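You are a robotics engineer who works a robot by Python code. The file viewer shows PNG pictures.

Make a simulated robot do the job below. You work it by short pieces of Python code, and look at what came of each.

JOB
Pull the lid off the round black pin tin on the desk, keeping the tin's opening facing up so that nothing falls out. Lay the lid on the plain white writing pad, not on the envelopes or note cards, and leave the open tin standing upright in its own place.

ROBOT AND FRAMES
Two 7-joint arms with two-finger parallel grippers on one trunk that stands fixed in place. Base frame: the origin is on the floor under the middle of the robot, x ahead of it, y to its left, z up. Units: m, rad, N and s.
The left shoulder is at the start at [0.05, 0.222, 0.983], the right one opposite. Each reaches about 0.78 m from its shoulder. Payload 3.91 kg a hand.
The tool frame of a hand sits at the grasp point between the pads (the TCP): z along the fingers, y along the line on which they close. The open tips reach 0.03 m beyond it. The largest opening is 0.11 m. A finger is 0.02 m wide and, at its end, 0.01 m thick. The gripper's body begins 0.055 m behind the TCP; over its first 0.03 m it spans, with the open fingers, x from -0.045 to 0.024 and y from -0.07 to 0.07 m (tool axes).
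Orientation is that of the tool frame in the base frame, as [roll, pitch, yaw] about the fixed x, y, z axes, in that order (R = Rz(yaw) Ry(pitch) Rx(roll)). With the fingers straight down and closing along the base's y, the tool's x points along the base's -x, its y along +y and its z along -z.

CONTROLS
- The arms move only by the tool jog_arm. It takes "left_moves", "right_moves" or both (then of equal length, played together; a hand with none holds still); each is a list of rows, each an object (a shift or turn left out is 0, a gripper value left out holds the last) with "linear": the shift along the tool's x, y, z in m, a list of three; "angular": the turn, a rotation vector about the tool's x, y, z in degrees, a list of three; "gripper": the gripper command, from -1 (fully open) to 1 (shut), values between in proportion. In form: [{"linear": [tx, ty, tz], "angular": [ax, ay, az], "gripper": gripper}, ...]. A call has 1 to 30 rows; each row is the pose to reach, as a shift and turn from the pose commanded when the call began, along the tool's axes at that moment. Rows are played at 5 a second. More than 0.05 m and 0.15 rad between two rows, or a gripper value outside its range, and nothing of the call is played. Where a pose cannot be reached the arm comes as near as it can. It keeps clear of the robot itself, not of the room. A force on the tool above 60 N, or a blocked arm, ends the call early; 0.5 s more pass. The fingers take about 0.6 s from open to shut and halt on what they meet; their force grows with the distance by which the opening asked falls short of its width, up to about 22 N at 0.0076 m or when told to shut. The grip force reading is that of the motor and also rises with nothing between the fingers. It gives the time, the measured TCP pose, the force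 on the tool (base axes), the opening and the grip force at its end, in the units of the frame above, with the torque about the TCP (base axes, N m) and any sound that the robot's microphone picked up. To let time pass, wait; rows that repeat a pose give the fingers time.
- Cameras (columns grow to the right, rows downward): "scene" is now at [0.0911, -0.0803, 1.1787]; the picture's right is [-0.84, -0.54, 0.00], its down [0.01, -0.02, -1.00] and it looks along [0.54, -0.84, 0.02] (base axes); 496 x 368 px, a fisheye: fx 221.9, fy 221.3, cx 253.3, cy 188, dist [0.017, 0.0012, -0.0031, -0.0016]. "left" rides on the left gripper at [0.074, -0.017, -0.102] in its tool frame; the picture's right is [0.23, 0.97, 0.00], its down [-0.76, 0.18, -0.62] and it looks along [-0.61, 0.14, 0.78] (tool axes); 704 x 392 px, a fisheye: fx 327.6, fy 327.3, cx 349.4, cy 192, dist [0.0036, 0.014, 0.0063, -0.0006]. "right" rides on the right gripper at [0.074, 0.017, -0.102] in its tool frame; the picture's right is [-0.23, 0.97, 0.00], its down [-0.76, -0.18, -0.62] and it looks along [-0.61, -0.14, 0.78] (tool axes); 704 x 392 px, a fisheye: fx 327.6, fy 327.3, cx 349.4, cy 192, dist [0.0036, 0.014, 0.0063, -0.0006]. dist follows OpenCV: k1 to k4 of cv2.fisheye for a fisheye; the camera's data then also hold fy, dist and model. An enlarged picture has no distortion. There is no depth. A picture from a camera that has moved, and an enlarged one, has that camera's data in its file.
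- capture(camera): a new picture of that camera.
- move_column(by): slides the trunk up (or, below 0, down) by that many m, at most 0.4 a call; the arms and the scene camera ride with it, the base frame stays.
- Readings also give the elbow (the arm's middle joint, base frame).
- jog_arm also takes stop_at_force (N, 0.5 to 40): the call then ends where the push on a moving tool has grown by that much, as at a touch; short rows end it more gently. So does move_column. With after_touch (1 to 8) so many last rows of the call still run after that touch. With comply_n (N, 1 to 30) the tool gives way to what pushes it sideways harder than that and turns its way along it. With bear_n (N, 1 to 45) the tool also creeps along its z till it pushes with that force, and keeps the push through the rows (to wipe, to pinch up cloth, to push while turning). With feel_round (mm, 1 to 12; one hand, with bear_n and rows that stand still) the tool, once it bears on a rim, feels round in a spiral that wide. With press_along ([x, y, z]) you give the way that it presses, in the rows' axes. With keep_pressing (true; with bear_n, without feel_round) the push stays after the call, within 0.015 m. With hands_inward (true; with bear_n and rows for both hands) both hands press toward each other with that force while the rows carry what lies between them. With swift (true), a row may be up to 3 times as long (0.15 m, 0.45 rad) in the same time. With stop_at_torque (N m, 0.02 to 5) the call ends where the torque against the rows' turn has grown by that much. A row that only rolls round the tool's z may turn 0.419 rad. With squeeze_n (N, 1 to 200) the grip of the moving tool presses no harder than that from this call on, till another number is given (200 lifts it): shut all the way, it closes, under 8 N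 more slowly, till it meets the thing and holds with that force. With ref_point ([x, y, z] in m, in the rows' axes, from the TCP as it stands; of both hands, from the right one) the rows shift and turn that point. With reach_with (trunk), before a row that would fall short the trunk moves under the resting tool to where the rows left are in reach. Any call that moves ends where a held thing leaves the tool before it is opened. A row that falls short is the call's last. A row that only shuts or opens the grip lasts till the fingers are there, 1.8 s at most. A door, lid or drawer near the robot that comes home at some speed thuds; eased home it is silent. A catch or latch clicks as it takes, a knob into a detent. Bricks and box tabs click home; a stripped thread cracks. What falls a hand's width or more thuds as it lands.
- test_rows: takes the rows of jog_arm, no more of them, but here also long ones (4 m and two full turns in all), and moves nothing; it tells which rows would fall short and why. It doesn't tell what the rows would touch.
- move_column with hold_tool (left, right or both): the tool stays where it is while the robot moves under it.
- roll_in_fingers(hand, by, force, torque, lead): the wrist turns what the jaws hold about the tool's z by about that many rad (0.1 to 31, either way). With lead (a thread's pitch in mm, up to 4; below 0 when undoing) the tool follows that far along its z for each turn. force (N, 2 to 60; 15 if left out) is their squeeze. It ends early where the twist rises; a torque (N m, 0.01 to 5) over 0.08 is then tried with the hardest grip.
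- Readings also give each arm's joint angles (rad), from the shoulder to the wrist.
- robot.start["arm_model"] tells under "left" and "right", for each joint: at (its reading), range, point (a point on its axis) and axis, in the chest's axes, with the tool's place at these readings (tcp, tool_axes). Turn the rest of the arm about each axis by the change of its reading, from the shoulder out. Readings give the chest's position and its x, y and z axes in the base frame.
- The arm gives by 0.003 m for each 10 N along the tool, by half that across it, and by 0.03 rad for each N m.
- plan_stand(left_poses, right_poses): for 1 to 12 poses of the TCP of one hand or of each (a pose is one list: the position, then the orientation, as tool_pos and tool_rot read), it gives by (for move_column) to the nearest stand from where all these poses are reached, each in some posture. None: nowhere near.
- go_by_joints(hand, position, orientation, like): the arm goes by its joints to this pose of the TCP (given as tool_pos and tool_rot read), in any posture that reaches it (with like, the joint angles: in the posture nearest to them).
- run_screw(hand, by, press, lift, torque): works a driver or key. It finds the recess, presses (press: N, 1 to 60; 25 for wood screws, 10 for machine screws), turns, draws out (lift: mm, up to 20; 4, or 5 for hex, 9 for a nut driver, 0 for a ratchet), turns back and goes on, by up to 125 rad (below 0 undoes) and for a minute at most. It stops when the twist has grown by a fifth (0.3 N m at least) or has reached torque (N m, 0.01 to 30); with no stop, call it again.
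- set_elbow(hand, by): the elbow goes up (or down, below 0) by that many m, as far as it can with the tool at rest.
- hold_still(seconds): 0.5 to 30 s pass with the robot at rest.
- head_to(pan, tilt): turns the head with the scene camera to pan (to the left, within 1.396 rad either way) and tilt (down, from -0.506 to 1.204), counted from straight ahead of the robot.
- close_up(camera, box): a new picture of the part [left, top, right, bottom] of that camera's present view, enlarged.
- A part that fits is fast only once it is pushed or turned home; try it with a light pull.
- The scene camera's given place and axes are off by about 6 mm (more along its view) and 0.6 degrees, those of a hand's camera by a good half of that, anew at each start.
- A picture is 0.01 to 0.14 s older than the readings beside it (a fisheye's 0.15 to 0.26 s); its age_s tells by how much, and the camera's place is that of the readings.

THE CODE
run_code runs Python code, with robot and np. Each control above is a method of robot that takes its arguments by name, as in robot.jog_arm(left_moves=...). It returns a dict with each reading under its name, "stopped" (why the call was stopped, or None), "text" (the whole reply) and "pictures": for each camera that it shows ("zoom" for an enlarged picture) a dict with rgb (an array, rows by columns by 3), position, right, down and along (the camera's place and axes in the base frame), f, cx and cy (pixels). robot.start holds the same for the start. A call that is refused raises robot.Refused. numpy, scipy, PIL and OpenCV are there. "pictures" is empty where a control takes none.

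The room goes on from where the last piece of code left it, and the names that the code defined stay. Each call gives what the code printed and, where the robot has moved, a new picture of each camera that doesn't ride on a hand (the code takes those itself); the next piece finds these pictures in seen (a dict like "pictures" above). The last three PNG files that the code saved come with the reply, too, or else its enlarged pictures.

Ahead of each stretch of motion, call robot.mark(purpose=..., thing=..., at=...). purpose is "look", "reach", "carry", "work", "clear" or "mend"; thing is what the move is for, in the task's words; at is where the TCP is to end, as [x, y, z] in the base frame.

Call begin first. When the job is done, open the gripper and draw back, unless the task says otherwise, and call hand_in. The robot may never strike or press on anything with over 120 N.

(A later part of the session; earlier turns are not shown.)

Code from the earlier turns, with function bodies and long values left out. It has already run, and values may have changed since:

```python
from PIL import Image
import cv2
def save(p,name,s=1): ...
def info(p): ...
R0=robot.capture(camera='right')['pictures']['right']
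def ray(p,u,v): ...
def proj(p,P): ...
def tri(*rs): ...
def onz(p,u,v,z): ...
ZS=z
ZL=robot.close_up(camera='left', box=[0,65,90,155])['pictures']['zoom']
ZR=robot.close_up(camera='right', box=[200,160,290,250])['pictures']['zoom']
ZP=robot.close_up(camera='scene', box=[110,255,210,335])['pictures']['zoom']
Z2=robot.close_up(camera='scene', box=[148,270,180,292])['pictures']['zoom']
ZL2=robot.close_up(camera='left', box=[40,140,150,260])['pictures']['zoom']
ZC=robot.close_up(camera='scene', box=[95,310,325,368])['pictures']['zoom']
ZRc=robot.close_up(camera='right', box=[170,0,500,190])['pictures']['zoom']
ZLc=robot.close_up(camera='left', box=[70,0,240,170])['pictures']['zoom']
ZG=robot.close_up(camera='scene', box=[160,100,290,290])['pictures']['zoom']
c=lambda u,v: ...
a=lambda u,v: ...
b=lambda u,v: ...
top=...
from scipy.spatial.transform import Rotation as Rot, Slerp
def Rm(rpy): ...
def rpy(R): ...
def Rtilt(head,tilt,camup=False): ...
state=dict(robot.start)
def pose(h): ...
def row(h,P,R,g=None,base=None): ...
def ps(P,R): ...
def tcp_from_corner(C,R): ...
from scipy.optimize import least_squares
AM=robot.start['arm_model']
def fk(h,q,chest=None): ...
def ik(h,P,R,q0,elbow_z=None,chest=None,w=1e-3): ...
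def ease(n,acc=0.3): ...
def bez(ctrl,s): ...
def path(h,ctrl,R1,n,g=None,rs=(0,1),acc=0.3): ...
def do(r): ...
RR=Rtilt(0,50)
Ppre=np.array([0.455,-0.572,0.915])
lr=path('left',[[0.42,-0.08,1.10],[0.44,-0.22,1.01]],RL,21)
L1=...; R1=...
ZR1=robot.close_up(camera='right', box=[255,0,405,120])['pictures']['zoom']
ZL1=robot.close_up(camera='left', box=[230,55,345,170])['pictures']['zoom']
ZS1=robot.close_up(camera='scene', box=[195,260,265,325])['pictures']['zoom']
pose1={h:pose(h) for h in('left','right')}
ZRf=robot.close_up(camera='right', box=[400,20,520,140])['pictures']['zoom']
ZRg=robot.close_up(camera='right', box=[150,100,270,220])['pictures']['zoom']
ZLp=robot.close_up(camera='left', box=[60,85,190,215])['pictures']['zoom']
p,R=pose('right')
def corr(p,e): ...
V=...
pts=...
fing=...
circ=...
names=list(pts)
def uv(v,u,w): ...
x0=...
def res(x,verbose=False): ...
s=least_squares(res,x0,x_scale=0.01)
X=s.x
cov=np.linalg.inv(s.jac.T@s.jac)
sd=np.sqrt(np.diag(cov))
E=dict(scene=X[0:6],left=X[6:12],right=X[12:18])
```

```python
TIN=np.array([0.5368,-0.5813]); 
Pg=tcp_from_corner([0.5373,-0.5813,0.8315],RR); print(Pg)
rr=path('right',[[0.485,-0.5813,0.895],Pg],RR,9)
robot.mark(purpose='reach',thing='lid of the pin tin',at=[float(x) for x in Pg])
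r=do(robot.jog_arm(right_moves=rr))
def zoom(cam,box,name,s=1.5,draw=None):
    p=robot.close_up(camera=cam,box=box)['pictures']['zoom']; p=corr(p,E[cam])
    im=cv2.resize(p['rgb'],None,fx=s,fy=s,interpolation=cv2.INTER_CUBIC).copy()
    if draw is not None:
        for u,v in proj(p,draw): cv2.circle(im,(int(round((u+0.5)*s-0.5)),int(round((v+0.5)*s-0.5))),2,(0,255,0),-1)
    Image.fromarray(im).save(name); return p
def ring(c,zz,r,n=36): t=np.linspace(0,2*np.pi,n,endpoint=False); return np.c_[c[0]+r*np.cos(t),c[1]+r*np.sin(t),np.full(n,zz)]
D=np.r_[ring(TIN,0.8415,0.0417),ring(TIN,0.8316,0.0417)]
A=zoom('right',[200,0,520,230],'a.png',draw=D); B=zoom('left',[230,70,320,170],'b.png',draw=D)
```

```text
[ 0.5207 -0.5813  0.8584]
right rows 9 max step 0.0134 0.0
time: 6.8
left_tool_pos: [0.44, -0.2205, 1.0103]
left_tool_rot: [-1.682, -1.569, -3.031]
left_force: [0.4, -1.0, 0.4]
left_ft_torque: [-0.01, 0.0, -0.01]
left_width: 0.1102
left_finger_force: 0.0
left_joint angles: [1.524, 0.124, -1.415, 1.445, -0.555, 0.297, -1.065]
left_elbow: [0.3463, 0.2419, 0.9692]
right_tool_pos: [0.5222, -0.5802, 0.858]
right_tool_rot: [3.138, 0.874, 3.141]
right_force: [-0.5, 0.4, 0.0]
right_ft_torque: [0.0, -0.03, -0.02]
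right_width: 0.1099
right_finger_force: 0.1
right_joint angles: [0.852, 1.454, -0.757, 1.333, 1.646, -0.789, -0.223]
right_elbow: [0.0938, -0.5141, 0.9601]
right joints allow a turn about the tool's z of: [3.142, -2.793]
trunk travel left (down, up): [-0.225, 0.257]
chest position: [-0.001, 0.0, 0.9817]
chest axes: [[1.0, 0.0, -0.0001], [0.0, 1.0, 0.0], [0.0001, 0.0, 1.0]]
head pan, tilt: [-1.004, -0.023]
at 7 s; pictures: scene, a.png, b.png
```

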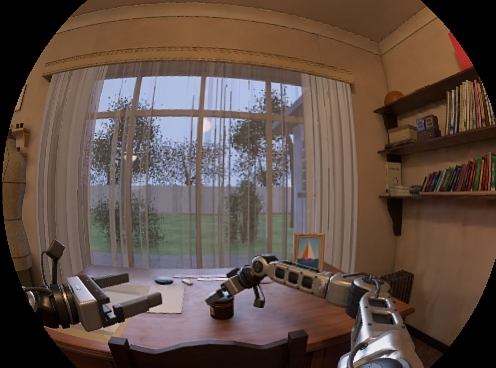

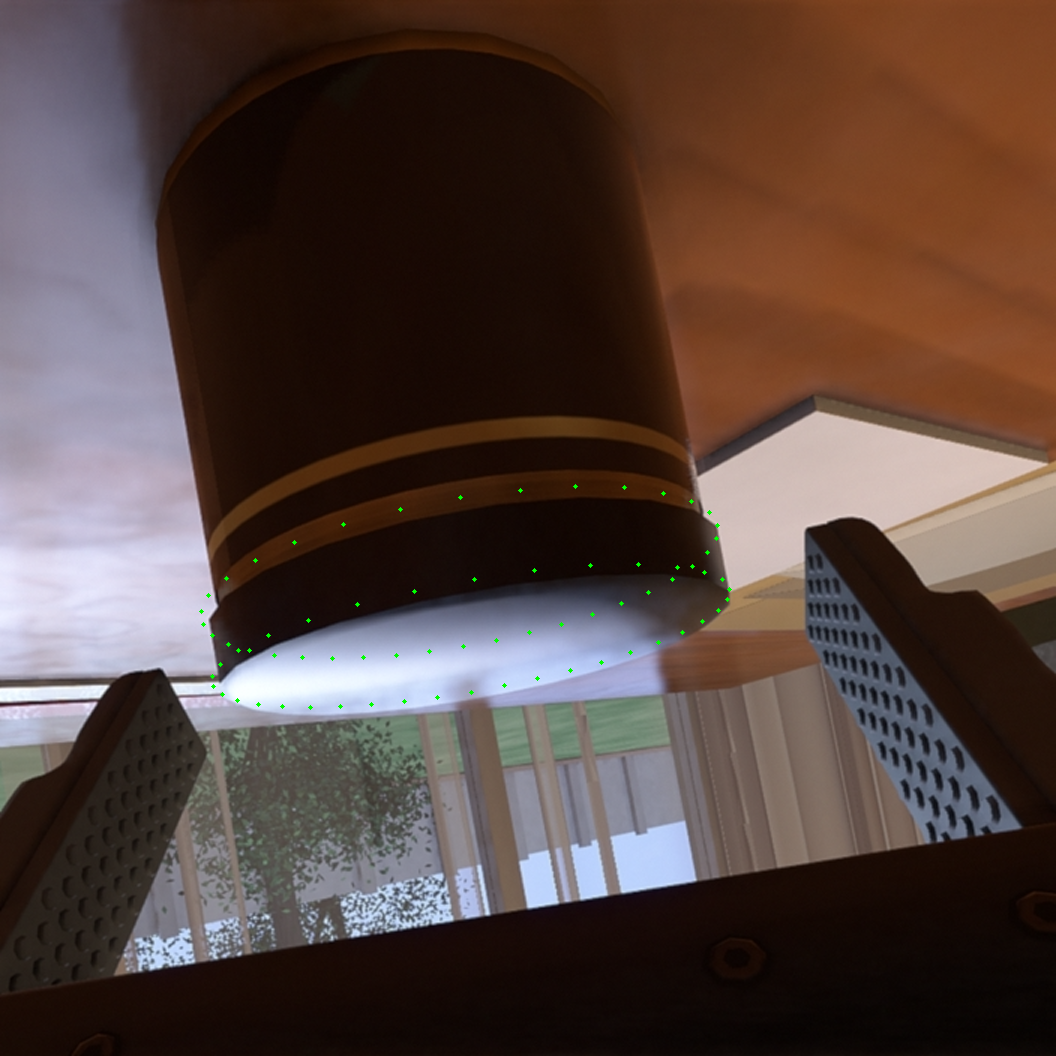

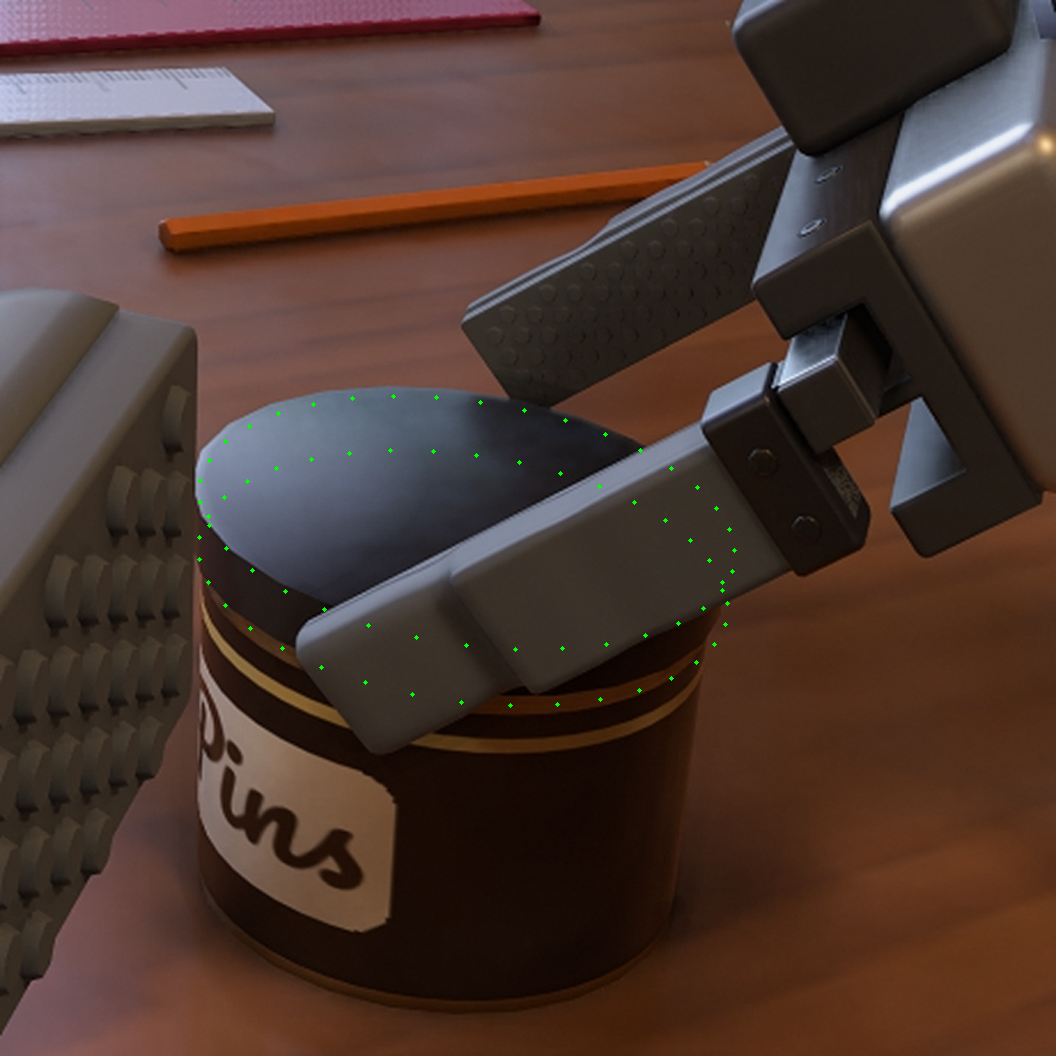

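```python
def fitcirc(p,s,sets,x0,free_r=False):
    """sets: list of (dz, r, pixel list); fits centre x,y and z of reference."""
    def f(x):
        es=[]
        for dz,rc,l in sets:
            for u,w in l:
                o,d=ray(p,(u+0.5)/s-0.5,(w+0.5)/s-0.5); P=o+d*(x[2]+dz-o[2])/d[2]; rv=P[:2]-x[:2]; nr=rv/np.linalg.norm(rv); m=np.cross([-nr[1],nr[0],0],d); m/=np.linalg.norm(m)
                es.append((np.linalg.norm(rv)-rc)*abs(m[:2]@nr))
        return np.array(es)*1000
    r=least_squares(f,x0,x_scale=0.01); return r.x,np.round(r.fun,1)
x,e=fitcirc(A,1.5,[(0,0.0417,[(220,690),(250,663),(330,629),(430,601),(550,581),(650,574),(710,580),(730,597),(700,622),(620,655),(500,689),(380,711),(290,715),(240,706)]),
  (-0.0099,0.0417,[(211,620),(250,584),(330,548),(430,519),(550,499),(630,498),(690,508),(717,524)])],[0.537,-0.581,0.842])
print(x,e)
p,R=pose('right'); corner=p+0.03*R[:,2]+0.01*R[:,0]; print('corner',corner,'lid skirt bottom centre - corner',x-[0,0,0.0099]-corner)
for sy in (1,-1): print(proj(A,corner+sy*0.0556*R[:,1])*1.5)
# base ring
for zb in (0.765,0.768,0.771):
    print(zb,[round(float(np.linalg.norm(onz(A,u/1.5,v/1.5,zb)[:2]-x[:2])),4) for u,v in [(165,185),(210,115),(300,57),(420,30),(520,45),(590,88)]])
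def jac(h,q):
    p0,r0,_=fk(h,q); J=np.zeros((6,7))
    for i in range(7):
        d=q.copy(); d[i]+=1e-5; p1,r1,_=fk(h,d); J[:,i]=np.r_[p1-p0,Rot.from_matrix(r1@r0.T).as_rotvec()]/1e-5
    return J,p0,r0
def sim(h,q,base,rows,k=0,qn=None,W=None):
    q=np.array(q,float); lo,hi=np.array(AM[h]['range']).T; out=[]; W=np.ones(7) if W is None else W
    for r_ in rows:
        P=base[0]+base[1]@np.array(r_['linear']); R=base[1]@Rot.from_rotvec(np.radians(r_['angular'])).as_matrix()
        for it in range(6):
            J,p0,r0=jac(h,q); e=np.r_[P-p0,Rot.from_matrix(R@r0.T).as_rotvec()]
            Jp=np.diag(W)@J.T@np.linalg.inv(J@np.diag(W)@J.T+1e-6*np.eye(6)); dq=Jp@e*(0.5 if it<3 else 1)
            if k and it<3: dq+=k/3*(np.eye(7)-Jp@J)@(qn-q)
            q=np.clip(q+dq,lo,hi)
        out.append(q.copy())
    return out
o=sim('right',[0.852,1.761,-0.808,1.588,1.833,-0.756,-0.176],pose1['right'],rr); print(o[-1],fk('right',o[-1])[2][3],state['right_joint angles'])
keep=dict(state); state.update({k:v for k,v in robot.start.items() if k!='pictures'})
r0_=path('right',[[0.37,-0.50,1.07],[0.41,-0.572,0.99],Ppre],RR,21,rs=(0,0.95)); o=sim('right',state['right_joint angles'],pose('right'),r0_); print(o[-1],fk('right',o[-1])[2][3])
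o=sim('left',state['left_joint angles'],pose('left'),lr); print(o[-1],fk('left',o[-1])[2][3])
state.update(keep)
```

```text
[ 0.5396 -0.581   0.8421] [ 0.3 -0.7 -0.5 -0.2 -0.2  0.1  0.3  0.1 -1.2 -1.3 -0.5  0.6  0.8  0.4
  0.1 -0.5 -0.5 -0.3  0.1  0.2  0.3  0.6]
corner [ 0.5388 -0.5801  0.8311] lid skirt bottom centre - corner [ 0.0008 -0.0009  0.0011]
[[809.6856 518.2582]]
[[165.8153 656.6164]]
0.765 [0.0384, 0.0363, 0.035, 0.0351, 0.0358, 0.0371]
0.768 [0.0393, 0.0385, 0.038, 0.0381, 0.0382, 0.0384]
0.771 [0.0405, 0.0409, 0.0411, 0.0412, 0.0408, 0.04]
[ 0.8564  1.456  -0.7649  1.3325  1.6469 -0.7857 -0.2245] [ 0.0946 -0.5163  0.9612] [0.852, 1.454, -0.757, 1.333, 1.646, -0.789, -0.223]
right rows 21 max step 0.0229 0.06
[ 0.9273  1.7553 -0.8719  1.5922  1.8151 -0.7669 -0.1731] [ 0.0266 -0.5179  1.0174]
[ 1.4775  0.122  -1.3622  1.451  -0.715   0.319  -0.9488] [0.3473 0.2387 0.9598]
at 7 s; pictures: none, as the robot has not moved
```

```python
def camB(p):
    B=np.c_[p['right'],p['down'],p['along']]; U,_,Vt=np.linalg.svd(B); return U@Vt
def mount(p,ps_): return ps_[1].T@(np.array(p['position'])-ps_[0]), ps_[1].T@camB(p)
cap=robot.capture(camera='right'); print(cap['text']); c2=cap['pictures']['right']
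for p_,ps_ in ((R0,(np.array(robot.start['right_tool_pos']),Rm(robot.start['right_tool_rot']))),(R1,pose1['right']),(c2,pose('right'))):
    m=mount(p_,ps_); print(m[0],Rot.from_matrix(m[1]).as_rotvec())
print(info(A))
# brightened enlargement for exact edge reading
A2=zoom('right',[230,100,470,190],'a.png',s=2)
im=np.array(Image.open('a.png')).astype(float)/255; Image.fromarray((im**0.55*255).astype(np.uint8)[300:1100]).save('a.png'); print(info(A2))
```

```text
taken
[ 0.0749  0.0163 -0.1022] [-0.4789 -0.5981  1.723 ]
[ 0.0747  0.0169 -0.102 ] [-0.4758 -0.6008  1.7246]
[ 0.0738  0.0157 -0.1032] [-0.4765 -0.6011  1.7222]
{'position': array([ 0.3947, -0.5623,  0.8706]), 'right': array([0.1485, 0.9736, 0.1733]), 'down': array([ 0.0126, -0.1771,  0.9841]), 'along': array([ 0.9888, -0.144 , -0.0385]), 'f': 581.0, 'cx': 324.1, 'cy': 528.5, 'age_s': 0.183}
{'position': array([ 0.3947, -0.5623,  0.8706]), 'right': array([0.1485, 0.9736, 0.1733]), 'down': array([ 0.0126, -0.1771,  0.9841]), 'along': array([ 0.9888, -0.144 , -0.0385]), 'f': 893.3, 'cx': 349.9, 'cy': 489.7, 'age_s': 0.183}
at 7 s; pictures: a.png
```

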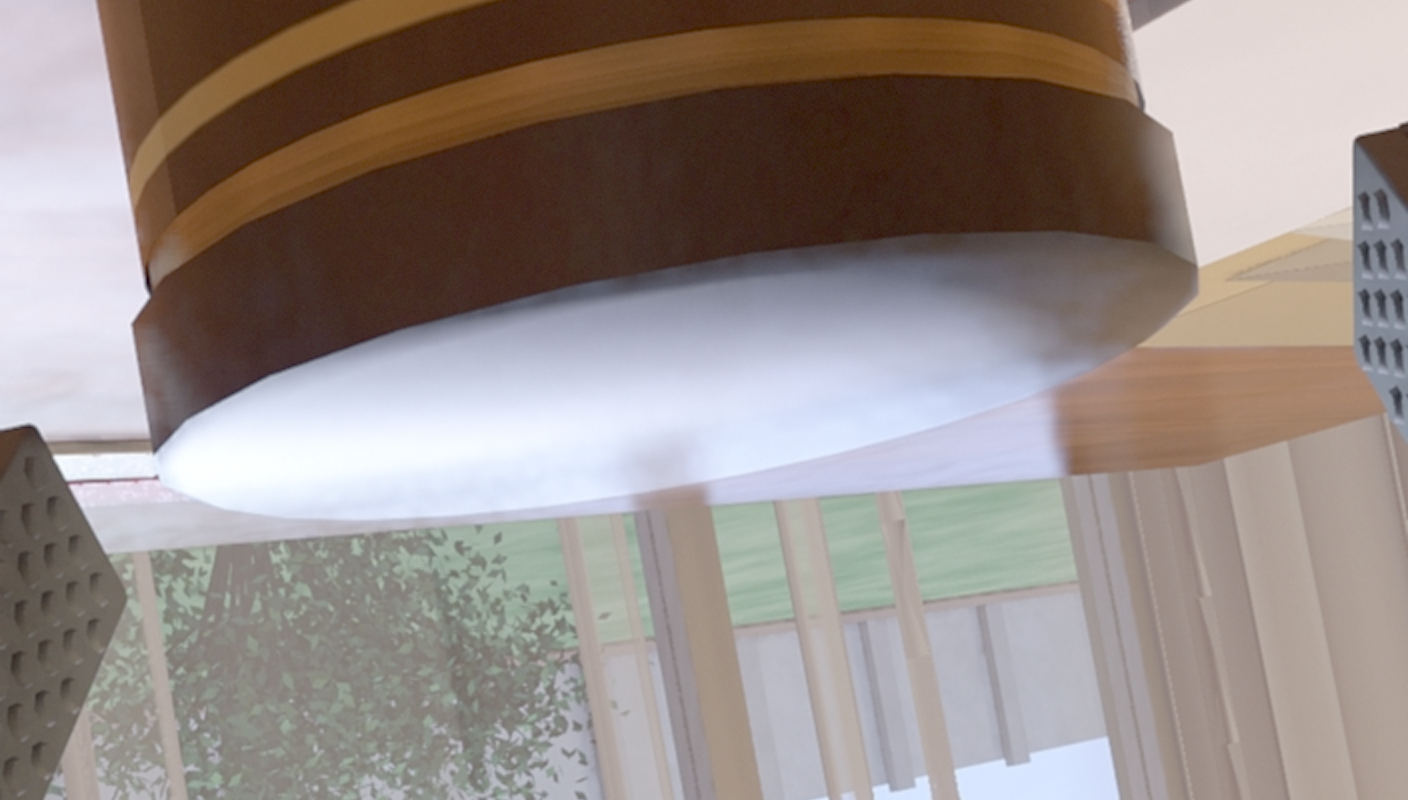

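```python
mR=mount(corr(R1,E['right']),pose1['right']); mL=mount(corr(L1,E['left']),pose1['left'])
def toolfrom(p,m): R=camB(p)@m[1].T; return np.array(p['position'])-R@m[0],R
sh3=lambda l:[(u,v+300) for u,v in l]
x,e=fitcirc(A2,2,[(0,0.0417,sh3([(158,456),(190,418),(270,375),(400,331),(570,287),(770,252),(950,233),(1070,232),(1150,243),(1197,266)])),
  (-0.0099,0.0417,sh3([(132,324),(163,279),(240,225),(375,173),(545,124),(750,88),(915,74),(1040,80),(1125,100),(1172,131)]))],[0.537,-0.581,0.842])
print(x,e)
p,R=toolfrom(A2,mR); corner=p+0.03*R[:,2]+0.01*R[:,0]; print('tcp',p,'corner',corner,'skirt bottom centre - corner',x-[0,0,0.0099]-corner)
# chair clearance of the arm's links
def chair_pts():
    a=np.array([0.205,-0.455]);b=np.array([0.505,-0.185]); return np.array([[*(a+(b-a)*t+o*np.array([0.707,-0.707])),0.895] for t in np.linspace(0,1,40) for o in(-0.015,0.0,0.02)])
CH=chair_pts()
def clear(h,q,chest=None):
    p,R,pts=fk(h,q,chest); segs=[(pts[1],pts[3]),(pts[3],pts[5]),(pts[5],p-0.06*R[:,2])]
    S=np.array([a+(b-a)*t for a,b in segs for t in np.linspace(0,1,20)])
    return np.linalg.norm(S[:,None]-CH[None],axis=2).min(),pts[3]
Pm=np.array([0.425,-0.35,1.08])
rows=path('right',[Pg+[0,0,0.15],[0.47,-0.45,1.08],Pm],RR,20)
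o=sim('right',state['right_joint angles'],pose('right'),rows)
for q in o[::2]+[o[-1]]: print(np.round(q,2),*clear('right',q))
keep=dict(state); state['right_tool_pos']=list(Pm+[0,0,0.04])
Rp=Rtilt(-21,50); Pp=tcp_from_corner([0.725,-0.485,0.773],Rp)
rows=path('right',[[0.60,-0.44,1.12],Pp+[0,0,0.15],Pp],Rp,20); o2=sim('right',o[-1],pose('right'),rows); state.update(keep)
for q in o2[::2]+[o2[-1]]: print(np.round(q,2),*clear('right',q))
```

```text
[ 0.5382 -0.5807  0.8426] [-0.1  0.1  0.1 -0.  -0.  -0.   0.1  0.1  0.1 -0.1  0.1  0.   0.1 -0.2
 -0.1 -0.1  0.   0.1  0.  -0. ]
tcp [ 0.5219 -0.5813  0.8596] corner [ 0.5386 -0.5812  0.8327] skirt bottom centre - corner [-0.0003  0.0005 -0.    ]
right rows 20 max step 0.0258 0.0
[ 0.86  1.45 -0.75  1.33  1.64 -0.8  -0.22] 0.10385166682086598 [ 0.096  -0.516   0.9603]
[ 0.89  1.45 -0.74  1.33  1.62 -0.85 -0.21] 0.10876904769924997 [ 0.097  -0.5159  0.962 ]
[ 0.98  1.44 -0.7   1.35  1.57 -0.97 -0.17] 0.11858949741228661 [ 0.0998 -0.5157  0.966 ]
[ 1.08  1.43 -0.65  1.41  1.5  -1.11 -0.08] 0.12849951895943415 [ 0.1035 -0.5153  0.9708]
[ 1.18  1.42 -0.62  1.51  1.44 -1.25  0.03] 0.12787503486704418 [ 0.1077 -0.5146  0.975 ]
[ 1.26  1.4  -0.59  1.62  1.4  -1.38  0.15] 0.12578561550282846 [ 0.1137 -0.5133  0.9783]
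[ 1.33  1.36 -0.57  1.75  1.37 -1.5   0.29] 0.12145488613207582 [ 0.1232 -0.5111  0.9811]
[ 1.4   1.31 -0.57  1.88  1.35 -1.62  0.44] 0.11519480785726757 [ 0.1368 -0.5072  0.984 ]
[ 1.45  1.27 -0.57  1.98  1.35 -1.7   0.56] 0.10993182806501495 [ 0.1501 -0.5028  0.9866]
[ 1.47  1.24 -0.57  2.02  1.35 -1.73  0.61] 0.10787432691299814 [ 0.1562 -0.5005  0.9879]
[ 1.47  1.24 -0.57  2.03  1.35 -1.74  0.62] 0.10757945151034544 [ 0.1571 -0.5001  0.9881]
right rows 20 max step 0.0344 0.026
[ 1.62  1.12 -0.59  1.9   1.32 -1.86  0.58] 0.11027858983841216 [ 0.1865 -0.4859  1.0049]
[ 1.61  1.1  -0.61  1.84  1.27 -1.83  0.53] 0.10853758892341497 [ 0.1922 -0.4829  1.0042]
[ 1.6   1.06 -0.66  1.68  1.17 -1.75  0.45] 0.10471632268857768 [ 0.206  -0.4751  1.0016]
[ 1.56  0.99 -0.72  1.49  1.05 -1.62  0.36] 0.09920815373194505 [ 0.2235 -0.4637  0.9956]
[ 1.52  0.92 -0.77  1.3   0.97 -1.46  0.31] 0.0905839101777966 [ 0.2405 -0.4509  0.9859]
[ 1.46  0.85 -0.8   1.13  0.9  -1.3   0.29] 0.07767879756761353 [ 0.2561 -0.4367  0.9726]
[ 1.4   0.78 -0.83  0.96  0.84 -1.14  0.29] 0.06127422898754823 [ 0.2699 -0.421   0.9562]
[ 1.33  0.71 -0.86  0.81  0.79 -0.98  0.32] 0.04289499343139817 [ 0.281  -0.4043  0.9372]
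[ 1.27  0.66 -0.87  0.71  0.75 -0.86  0.36] 0.026726020334665614 [ 0.2867 -0.3917  0.9206]
[ 1.24  0.64 -0.88  0.67  0.73 -0.82  0.39] 0.01905791370276094 [ 0.2879 -0.387   0.913 ]
[ 1.24  0.64 -0.88  0.67  0.72 -0.81  0.4 ] 0.017948294519887248 [ 0.288  -0.3864  0.9119]
at 7 s; pictures: none, as the robot has not moved
```

```python
robot.mark(purpose='reach',thing='lid of the pin tin',at=[float(x) for x in Pg])
r=do(robot.jog_arm(right_moves=[{'gripper':-0.5},{'gripper':1.0},{'gripper':1.0}]))
G0=corr(robot.capture(camera='right')['pictures']['right'],E['right']); Pgrip,Rgrip=toolfrom(G0,mR); print('gripped at',Pgrip)
w=state['right_width']
if 0.076<w<0.088:
    p,R=pose('right')
    robot.mark(purpose='carry',thing='pin tin',at=[float(x) for x in p+[0,0,0.01]])
    r=do(robot.jog_arm(right_moves=[row('right',p+[0,0,d],R) for d in (0.001,0.003,0.006,0.009,0.01)]))
A=zoom('right',[200,0,520,230],'a.png'); B=zoom('left',[230,70,320,170],'b.png')
```

```text
time: 8.0
left_tool_pos: [0.4398, -0.2206, 1.0103]
left_tool_rot: [-1.661, -1.57, -3.054]
left_force: [0.1, 0.5, -0.3]
left_mean force: [0.02, -0.01, 0.05]
left_ft_torque: [-0.03, -0.01, 0.0]
left_width: 0.1102
left_finger_force: 0.1
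left_joint angles: [1.524, 0.124, -1.415, 1.445, -0.555, 0.297, -1.065]
left_elbow: [0.3482, 0.2397, 0.969]
right_tool_pos: [0.5207, -0.5799, 0.8591]
right_tool_rot: [3.136, 0.873, 3.138]
right_force: [0.2, 0.7, -0.4]
right_mean force: [-0.08, -0.03, -0.06]
right_ft_torque: [0.03, 0.02, 0.0]
right_width: 0.0826
right_finger_force: 21.8
right_joint angles: [0.848, 1.457, -0.757, 1.333, 1.651, -0.787, -0.227]
right_elbow: [0.0953, -0.5172, 0.9639]
right joints allow a turn about the tool's z of: [3.142, -2.793]
trunk travel left (down, up): [-0.225, 0.257]
chest position: [-0.0011, 0.0, 0.9817]
chest axes: [[1.0, 0.0, 0.0], [0.0, 1.0, 0.0], [0.0, 0.0, 1.0]]
head pan, tilt: [-1.004, -0.023]
gripped at [ 0.521  -0.5825  0.8583]
time: 9.3
left_tool_pos: [0.4399, -0.2205, 1.0103]
left_tool_rot: [-1.672, -1.568, -3.042]
left_force: [-0.3, -0.1, -0.4]
left_ft_torque: [-0.01, -0.01, 0.02]
left_width: 0.1102
left_finger_force: 0.0
left_joint angles: [1.524, 0.124, -1.415, 1.443, -0.555, 0.297, -1.065]
left_elbow: [0.3482, 0.2397, 0.969]
right_tool_pos: [0.5197, -0.5816, 0.868]
right_tool_rot: [3.139, 0.872, 3.139]
right_force: [-0.2, 0.0, -1.5]
right_ft_torque: [0.0, 0.02, 0.0]
right_width: 0.0826
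right_finger_force: 22.1
right_joint angles: [0.864, 1.463, -0.745, 1.34, 1.642, -0.815, -0.216]
right_elbow: [0.0941, -0.516, 0.9631]
right joints allow a turn about the tool's z of: [3.142, -2.793]
trunk travel left (down, up): [-0.225, 0.257]
chest position: [-0.001, -0.0001, 0.9817]
chest axes: [[1.0, 0.0, -0.0001], [0.0, 1.0, 0.0001], [0.0001, -0.0001, 1.0]]
head pan, tilt: [-1.004, -0.023]
at 9 s; pictures: scene, a.png, b.png
```

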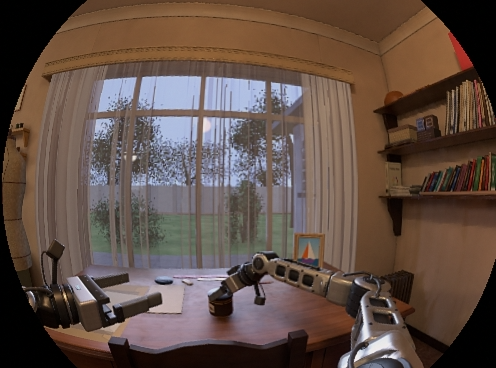

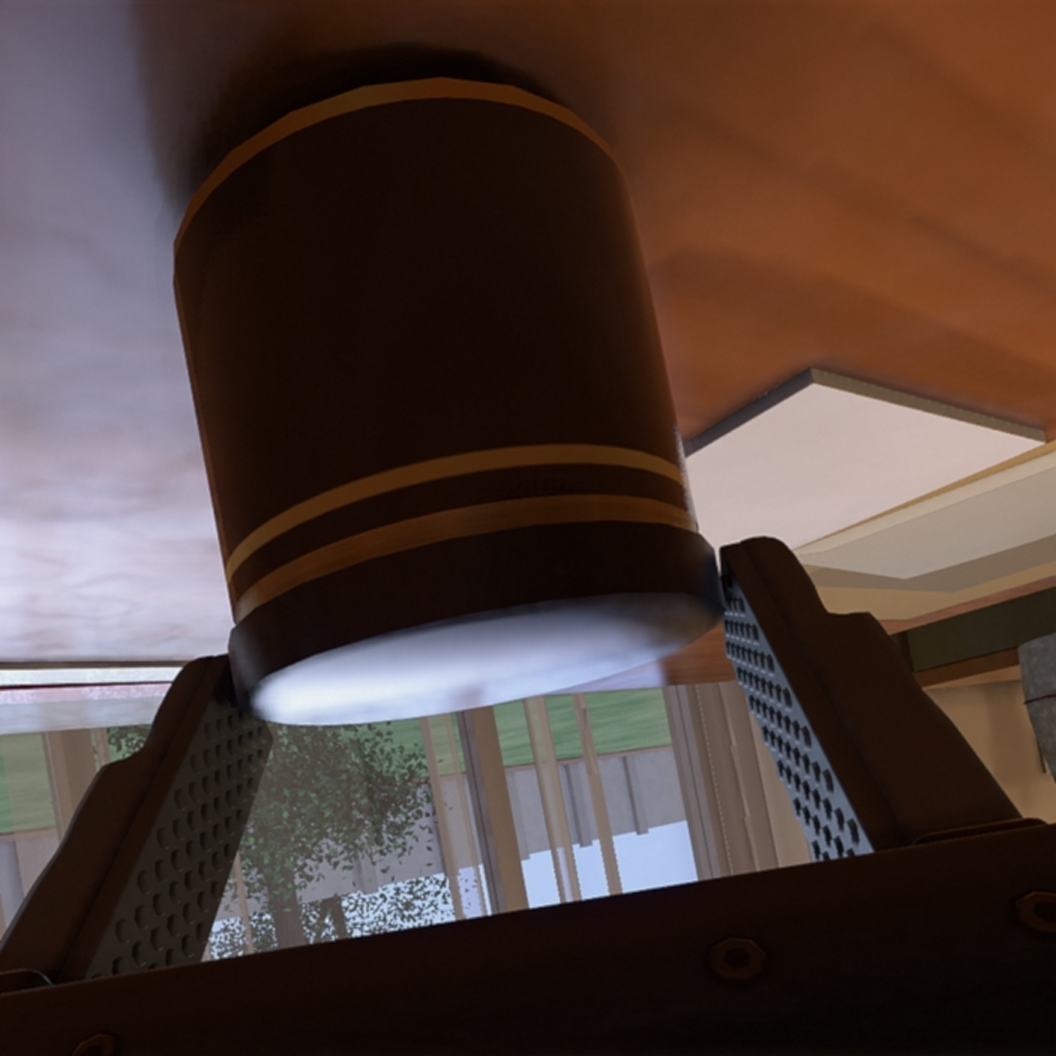

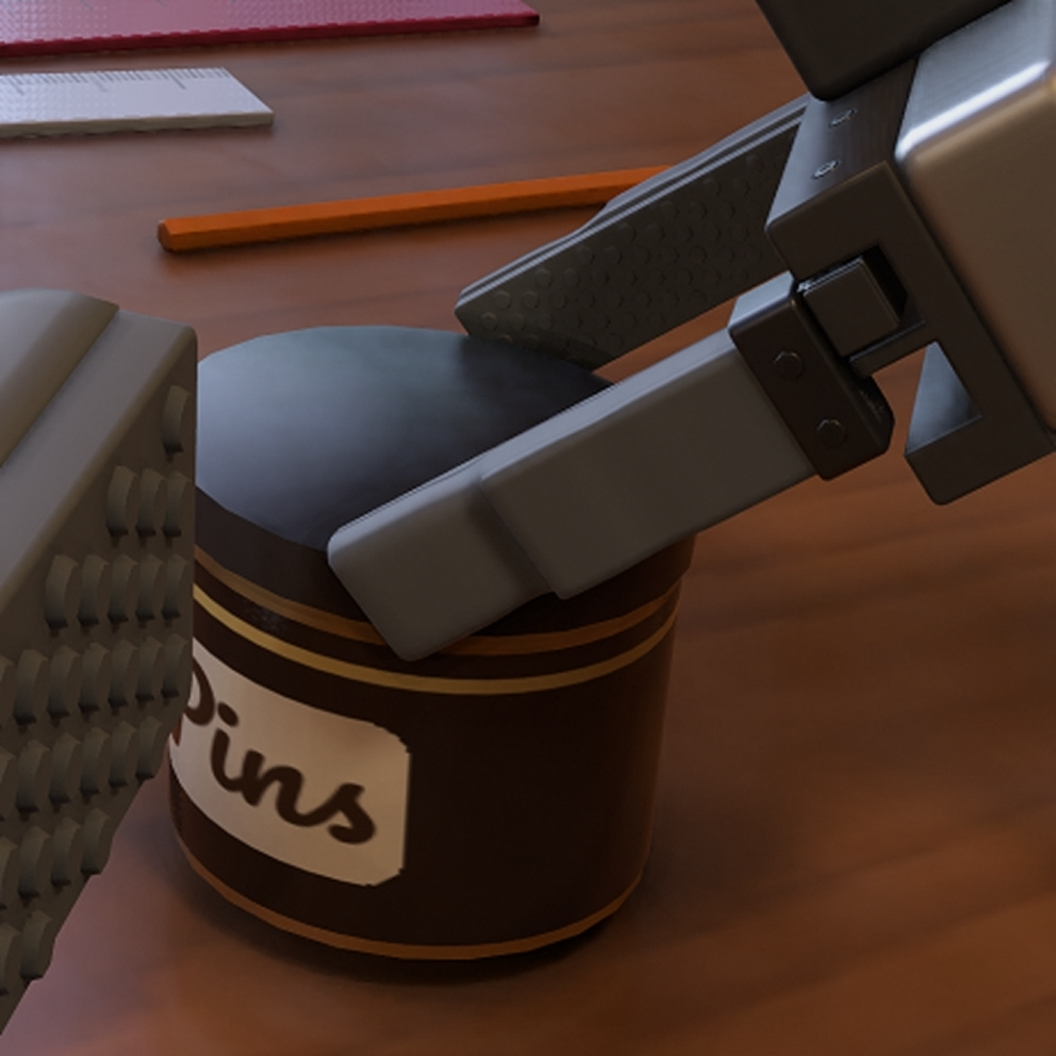

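```python
A2=zoom('right',[230,100,470,190],'a.png',s=2)
im=np.array(Image.open('a.png')).astype(float)/255; Image.fromarray((im**0.55*255).astype(np.uint8)[300:1100]).save('a.png')
G1=corr(robot.capture(camera='right')['pictures']['right'],E['right'])
cr=lambda p:(cv2.resize(p['rgb'][0:200,210:490],None,fx=3.5,fy=3.5,interpolation=cv2.INTER_CUBIC).astype(float)/255)**0.6*255
Image.fromarray(np.vstack([cr(c2),cr(G0),cr(G1)]).astype(np.uint8)).save('b.png')
S2=zoom('scene',[195,270,255,325],'c.png',s=2)
```

```text
at 9 s; pictures: a.png, c.png
```

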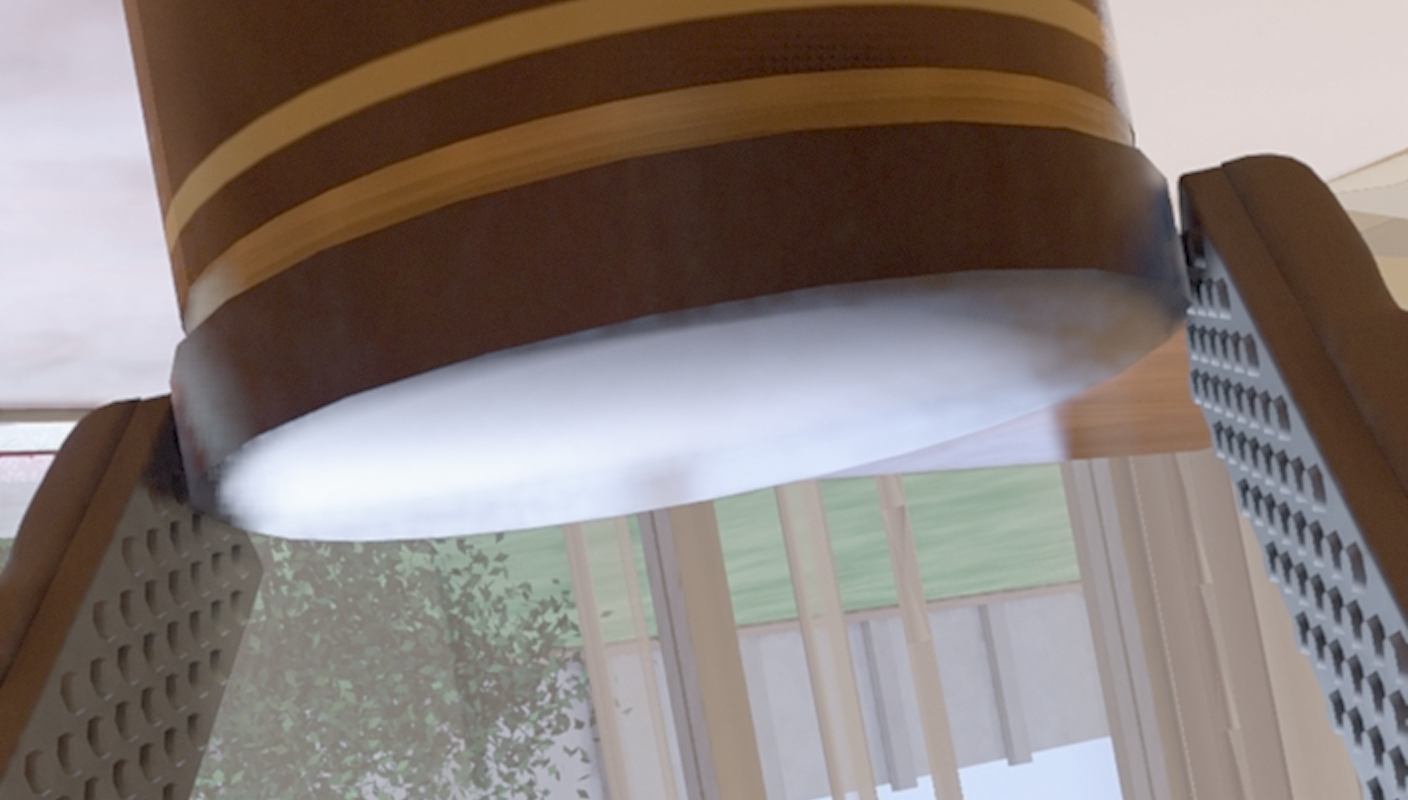

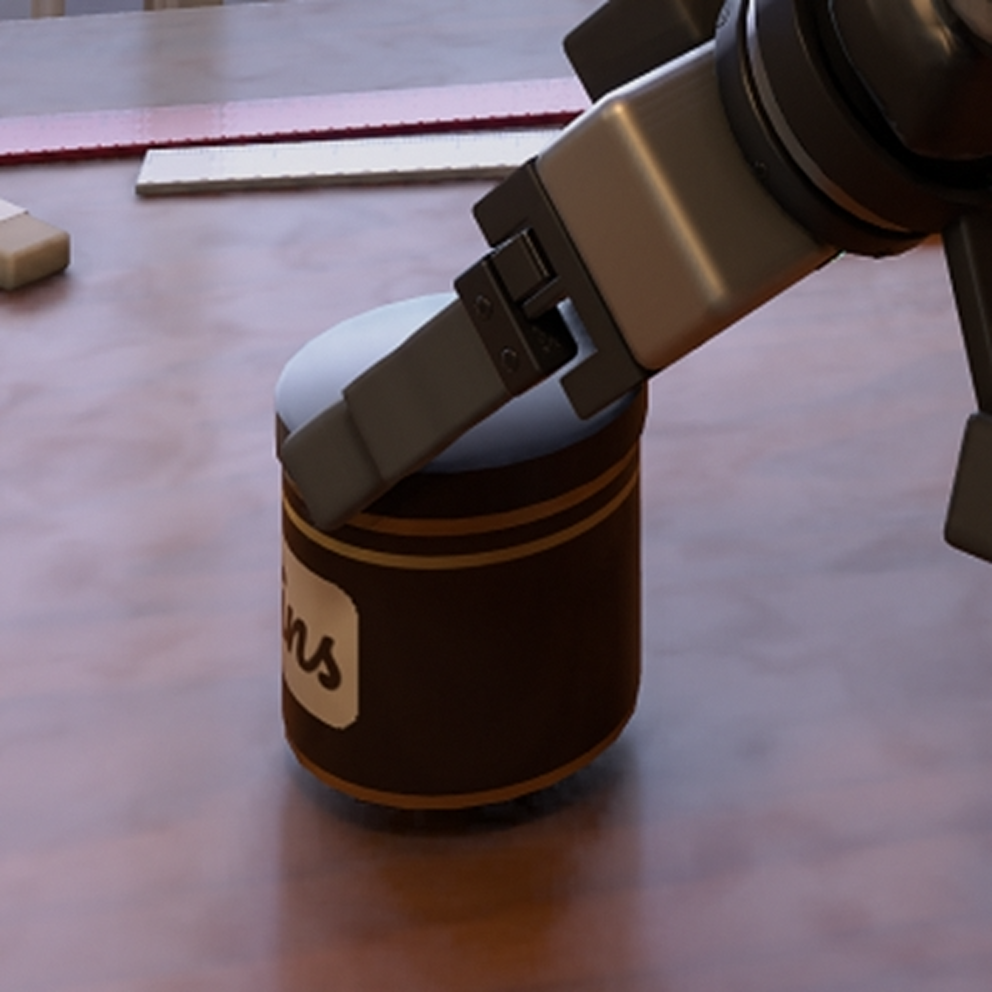

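```python
x,e=fitcirc(A2,2,[(0,0.0417,sh3([(240,447),(350,402),(490,354),(660,313),(850,281),(1010,268),(1100,269)])),
  (-0.0099,0.0417,sh3([(180,347),(240,292),(335,246),(470,200),(650,155),(830,128),(960,121),(1060,128),(1135,149),(1165,180)]))],[0.54,-0.581,0.852])
print(x,e)
p,R=toolfrom(A2,mR); corner=p+0.03*R[:,2]+0.01*R[:,0]; print('tcp',p,'corner',corner,'skirt bottom centre - corner',x-[0,0,0.0099]-corner)
xb,e=fitcirc(A,1.5,[(0,0.0405,[(176,240),(192,197),(235,148),(290,112),(360,87),(440,78),(510,86),(570,110),(612,150)])],[0.54,-0.581,0.78]); print('base',xb,e)
Image.fromarray(np.hstack([cr(c2),cr(G0),cr(G1)]).astype(np.uint8)).resize((2100,500)).save('d.png')
d=np.abs(cr(G0)-cr(G1)); Image.fromarray(np.clip(d*4,0,255).astype(np.uint8)).save('e.png')
```

```text
[ 0.5432 -0.5805  0.8522] [-0.2 -0.5 -0.2 -0.   0.1  0.2  0.3  0.2  0.  -0.1 -0.2 -0.   0.1  0.2
  0.2  0.1 -0.3]
tcp [ 0.5196 -0.5811  0.8685] corner [ 0.5362 -0.581   0.8416] skirt bottom centre - corner [0.007  0.0005 0.0007]
base [ 0.5453 -0.5818  0.7781] [-0.   0.  -0.   0.   0.  -0.  -0.   0.1 -0. ]
at 9 s; pictures: e.png
```

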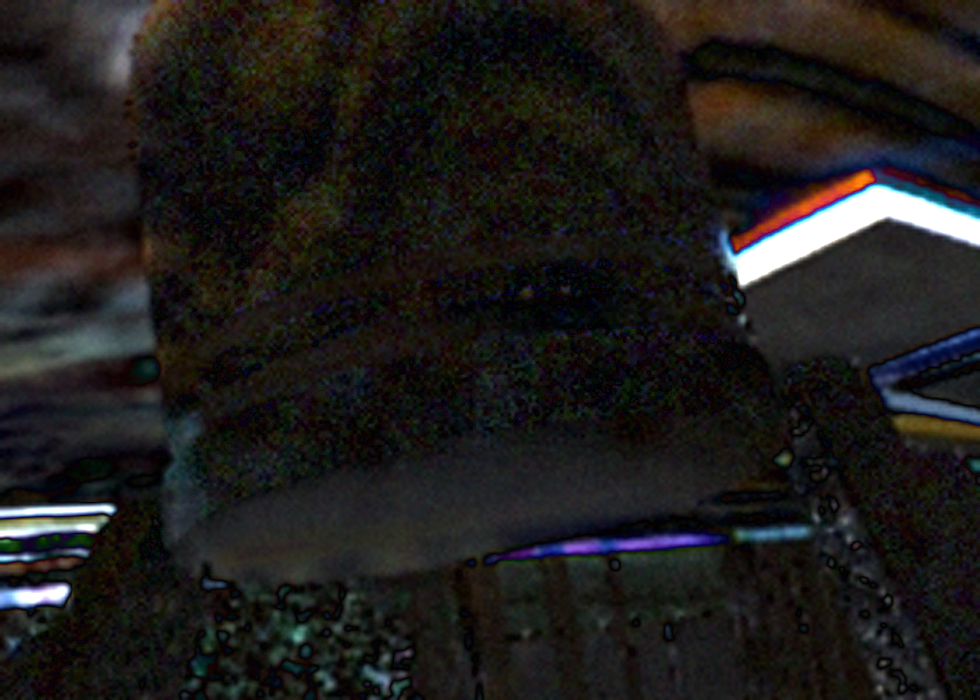

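```python
gw=lambda w: 1-w/0.055
p,R=pose('right'); p=np.array([0.5197,-0.5812,0.8683]); base=(p,R)
rows=[row('right',p+d,R,g,base) for d,g in [([0,0,-0.003],None),([0,0,-0.007],None),([0,0,-0.0097],None),([0,0,-0.0099],None),([0,0,-0.0099],gw(0.095)),([0,0,-0.0099],gw(0.095)),([0.005,0,-0.011],gw(0.095)),([0.0115,0,-0.012],gw(0.095)),([0.0115,0,-0.012],gw(0.095))]]
robot.mark(purpose='mend',thing='lid of the pin tin',at=[float(x) for x in p+[0.0115,0,-0.012]])
r=do(robot.jog_arm(right_moves=rows))
def bright(name,crop=None,g=0.55):
    im=np.array(Image.open(name)).astype(float)/255; im=(im**g*255).astype(np.uint8)
    Image.fromarray(im if crop is None else im[crop[0]:crop[1]]).save(name)
A2=zoom('right',[230,100,470,190],'a.png',s=2); bright('a.png',(300,1100))
B=zoom('left',[230,70,320,170],'b.png')
```

```text
time: 11.8
left_tool_pos: [0.4399, -0.2205, 1.0104]
left_tool_rot: [-1.663, -1.567, -3.05]
left_force: [-0.5, -0.1, 1.3]
left_ft_torque: [0.04, 0.02, 0.01]
left_width: 0.1102
left_finger_force: 0.2
left_joint angles: [1.524, 0.124, -1.415, 1.445, -0.555, 0.297, -1.065]
left_elbow: [0.3482, 0.2397, 0.969]
right_tool_pos: [0.5345, -0.58, 0.8578]
right_tool_rot: [3.134, 0.874, 3.139]
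right_force: [0.6, -0.6, -0.6]
right_ft_torque: [-0.03, 0.04, 0.01]
right_width: 0.0952
right_finger_force: 0.0
right_joint angles: [0.876, 1.4, -0.744, 1.285, 1.611, -0.817, -0.236]
right_elbow: [0.1126, -0.513, 0.9547]
right joints allow a turn about the tool's z of: [3.142, -2.793]
trunk travel left (down, up): [-0.225, 0.257]
chest position: [-0.0011, 0.0, 0.9817]
chest axes: [[1.0, 0.0, 0.0], [0.0, 1.0, 0.0], [0.0, 0.0, 1.0]]
head pan, tilt: [-1.004, -0.023]
at 12 s; pictures: scene, a.png, b.png
```

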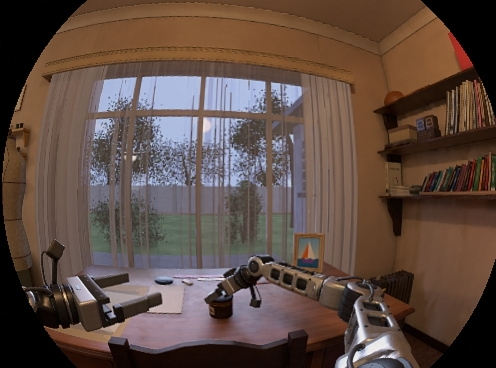

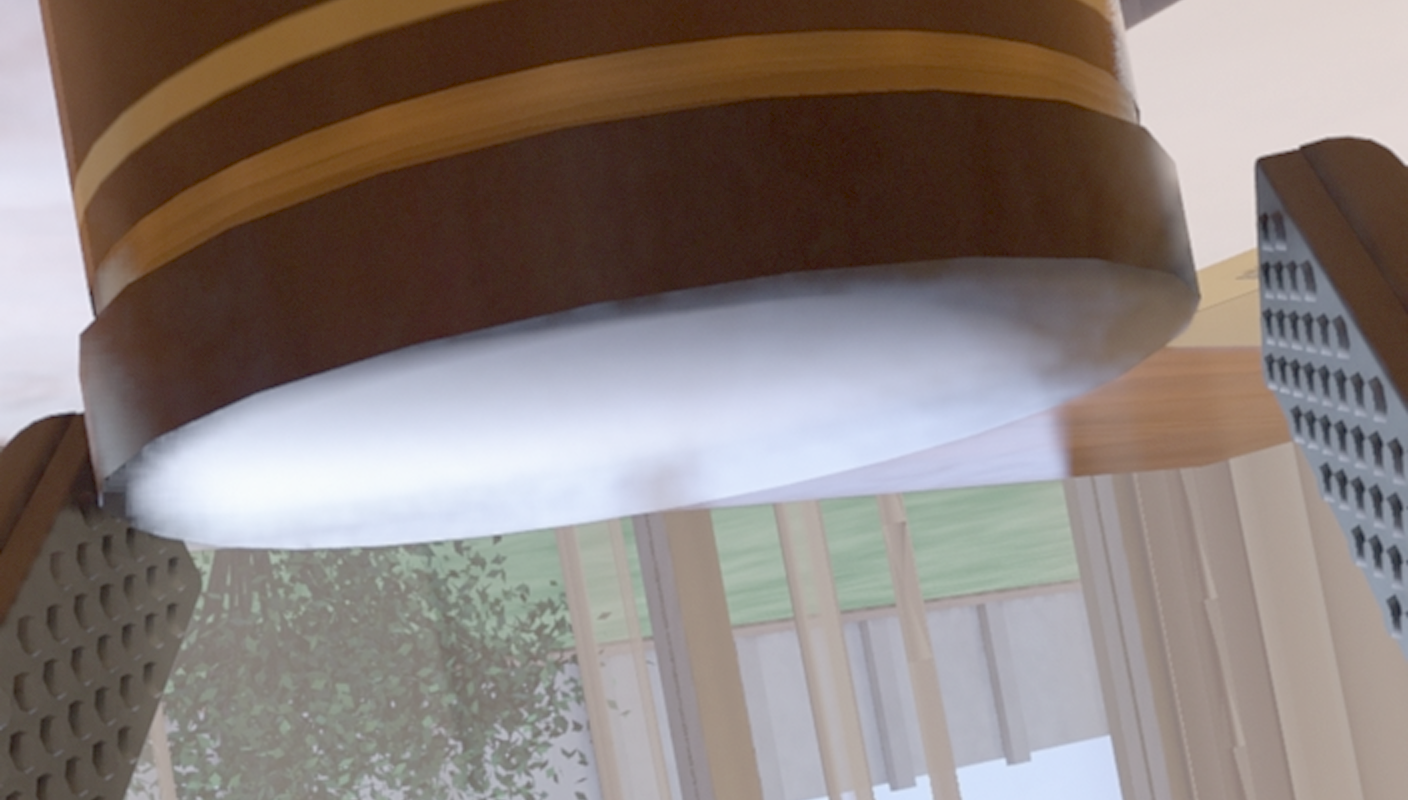

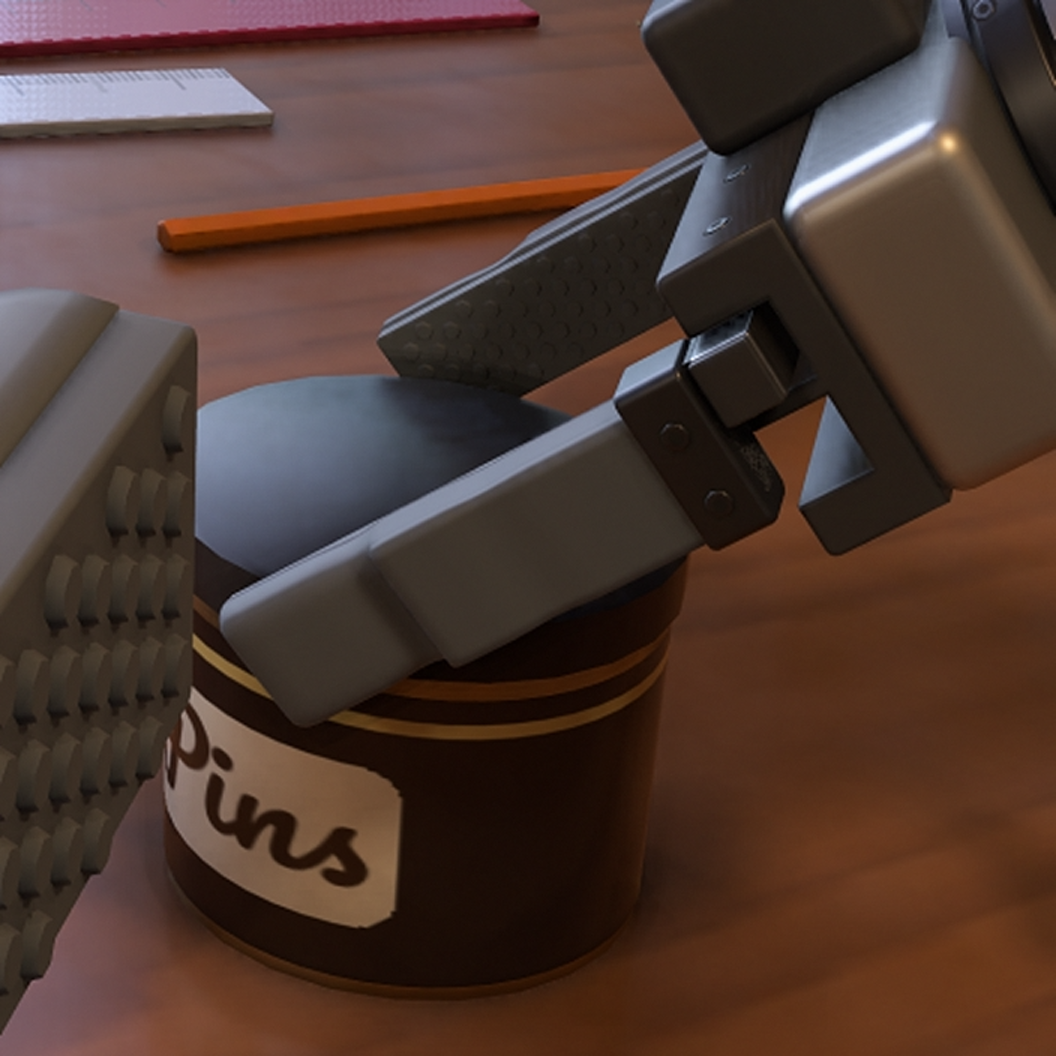

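```python
x,e=fitcirc(A2,2,[(0,0.0417,sh3([(175,432),(290,383),(440,338),(630,299),(830,268),(990,256),(1100,260),(1165,272)])),
  (-0.0099,0.0417,sh3([(80,337),(135,281),(260,213),(420,161),(600,121),(780,97),(930,90),(1060,101),(1140,127),(1174,162)]))],[0.54,-0.581,0.842])
print(x,e)
p,R=toolfrom(A2,mR); corner=p+0.03*R[:,2]+0.01*R[:,0]; off=x-[0,0,0.0099]-corner; print('tcp',p,'corner',corner,'skirt bottom centre - corner',off)
```

```text
[ 0.5432 -0.583   0.8424] [-0.2 -0.1  0.  -0.1  0.   0.1  0.   0.1  0.  -0.   0.1  0.   0.  -0.
  0.   0.  -0.1 -0.1]
tcp [ 0.5333 -0.5819  0.8565] corner [ 0.55   -0.5818  0.8296] skirt bottom centre - corner [-0.0068 -0.0011  0.0029]
at 12 s; pictures: none, as the robot has not moved
```

```python
p,R=pose('right'); d=np.array([-0.0015,-0.001,0])
robot.mark(purpose='mend',thing='lid of the pin tin',at=[float(x) for x in p+d])
r=do(robot.jog_arm(right_moves=[row('right',p+d,R,g) for g in (gw(0.090),gw(0.085),gw(0.080),1.0)]))
A2=zoom('right',[230,100,470,190],'a.png',s=2); bright('a.png',(300,1100))
B=zoom('left',[230,70,320,170],'b.png')
```

```text
time: 13.1
left_tool_pos: [0.4399, -0.2205, 1.0103]
left_tool_rot: [-1.646, -1.569, -3.069]
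left_force: [-0.4, -0.7, -0.6]
left_mean force: [-0.25, 0.29, 0.19]
left_ft_torque: [0.0, -0.03, -0.02]
left_width: 0.1102
left_finger_force: 0.1
left_joint angles: [1.524, 0.124, -1.415, 1.445, -0.555, 0.297, -1.065]
left_elbow: [0.3482, 0.2397, 0.969]
right_tool_pos: [0.5308, -0.5818, 0.8545]
right_tool_rot: [3.141, 0.869, 3.141]
right_force: [-0.1, -0.6, 0.8]
right_mean force: [-0.06, 0.23, -0.07]
right_ft_torque: [0.03, -0.01, 0.0]
right_width: 0.0829
right_finger_force: 21.9
right_joint angles: [0.871, 1.407, -0.744, 1.286, 1.614, -0.815, -0.237]
right_elbow: [0.1085, -0.5138, 0.9529]
right joints allow a turn about the tool's z of: [3.142, -2.793]
trunk travel left (down, up): [-0.225, 0.257]
chest position: [-0.0011, 0.0, 0.9817]
chest axes: [[1.0, 0.0, 0.0], [0.0, 1.0, 0.0], [0.0, 0.0, 1.0]]
head pan, tilt: [-1.004, -0.023]
at 13 s; pictures: scene, a.png, b.png
```

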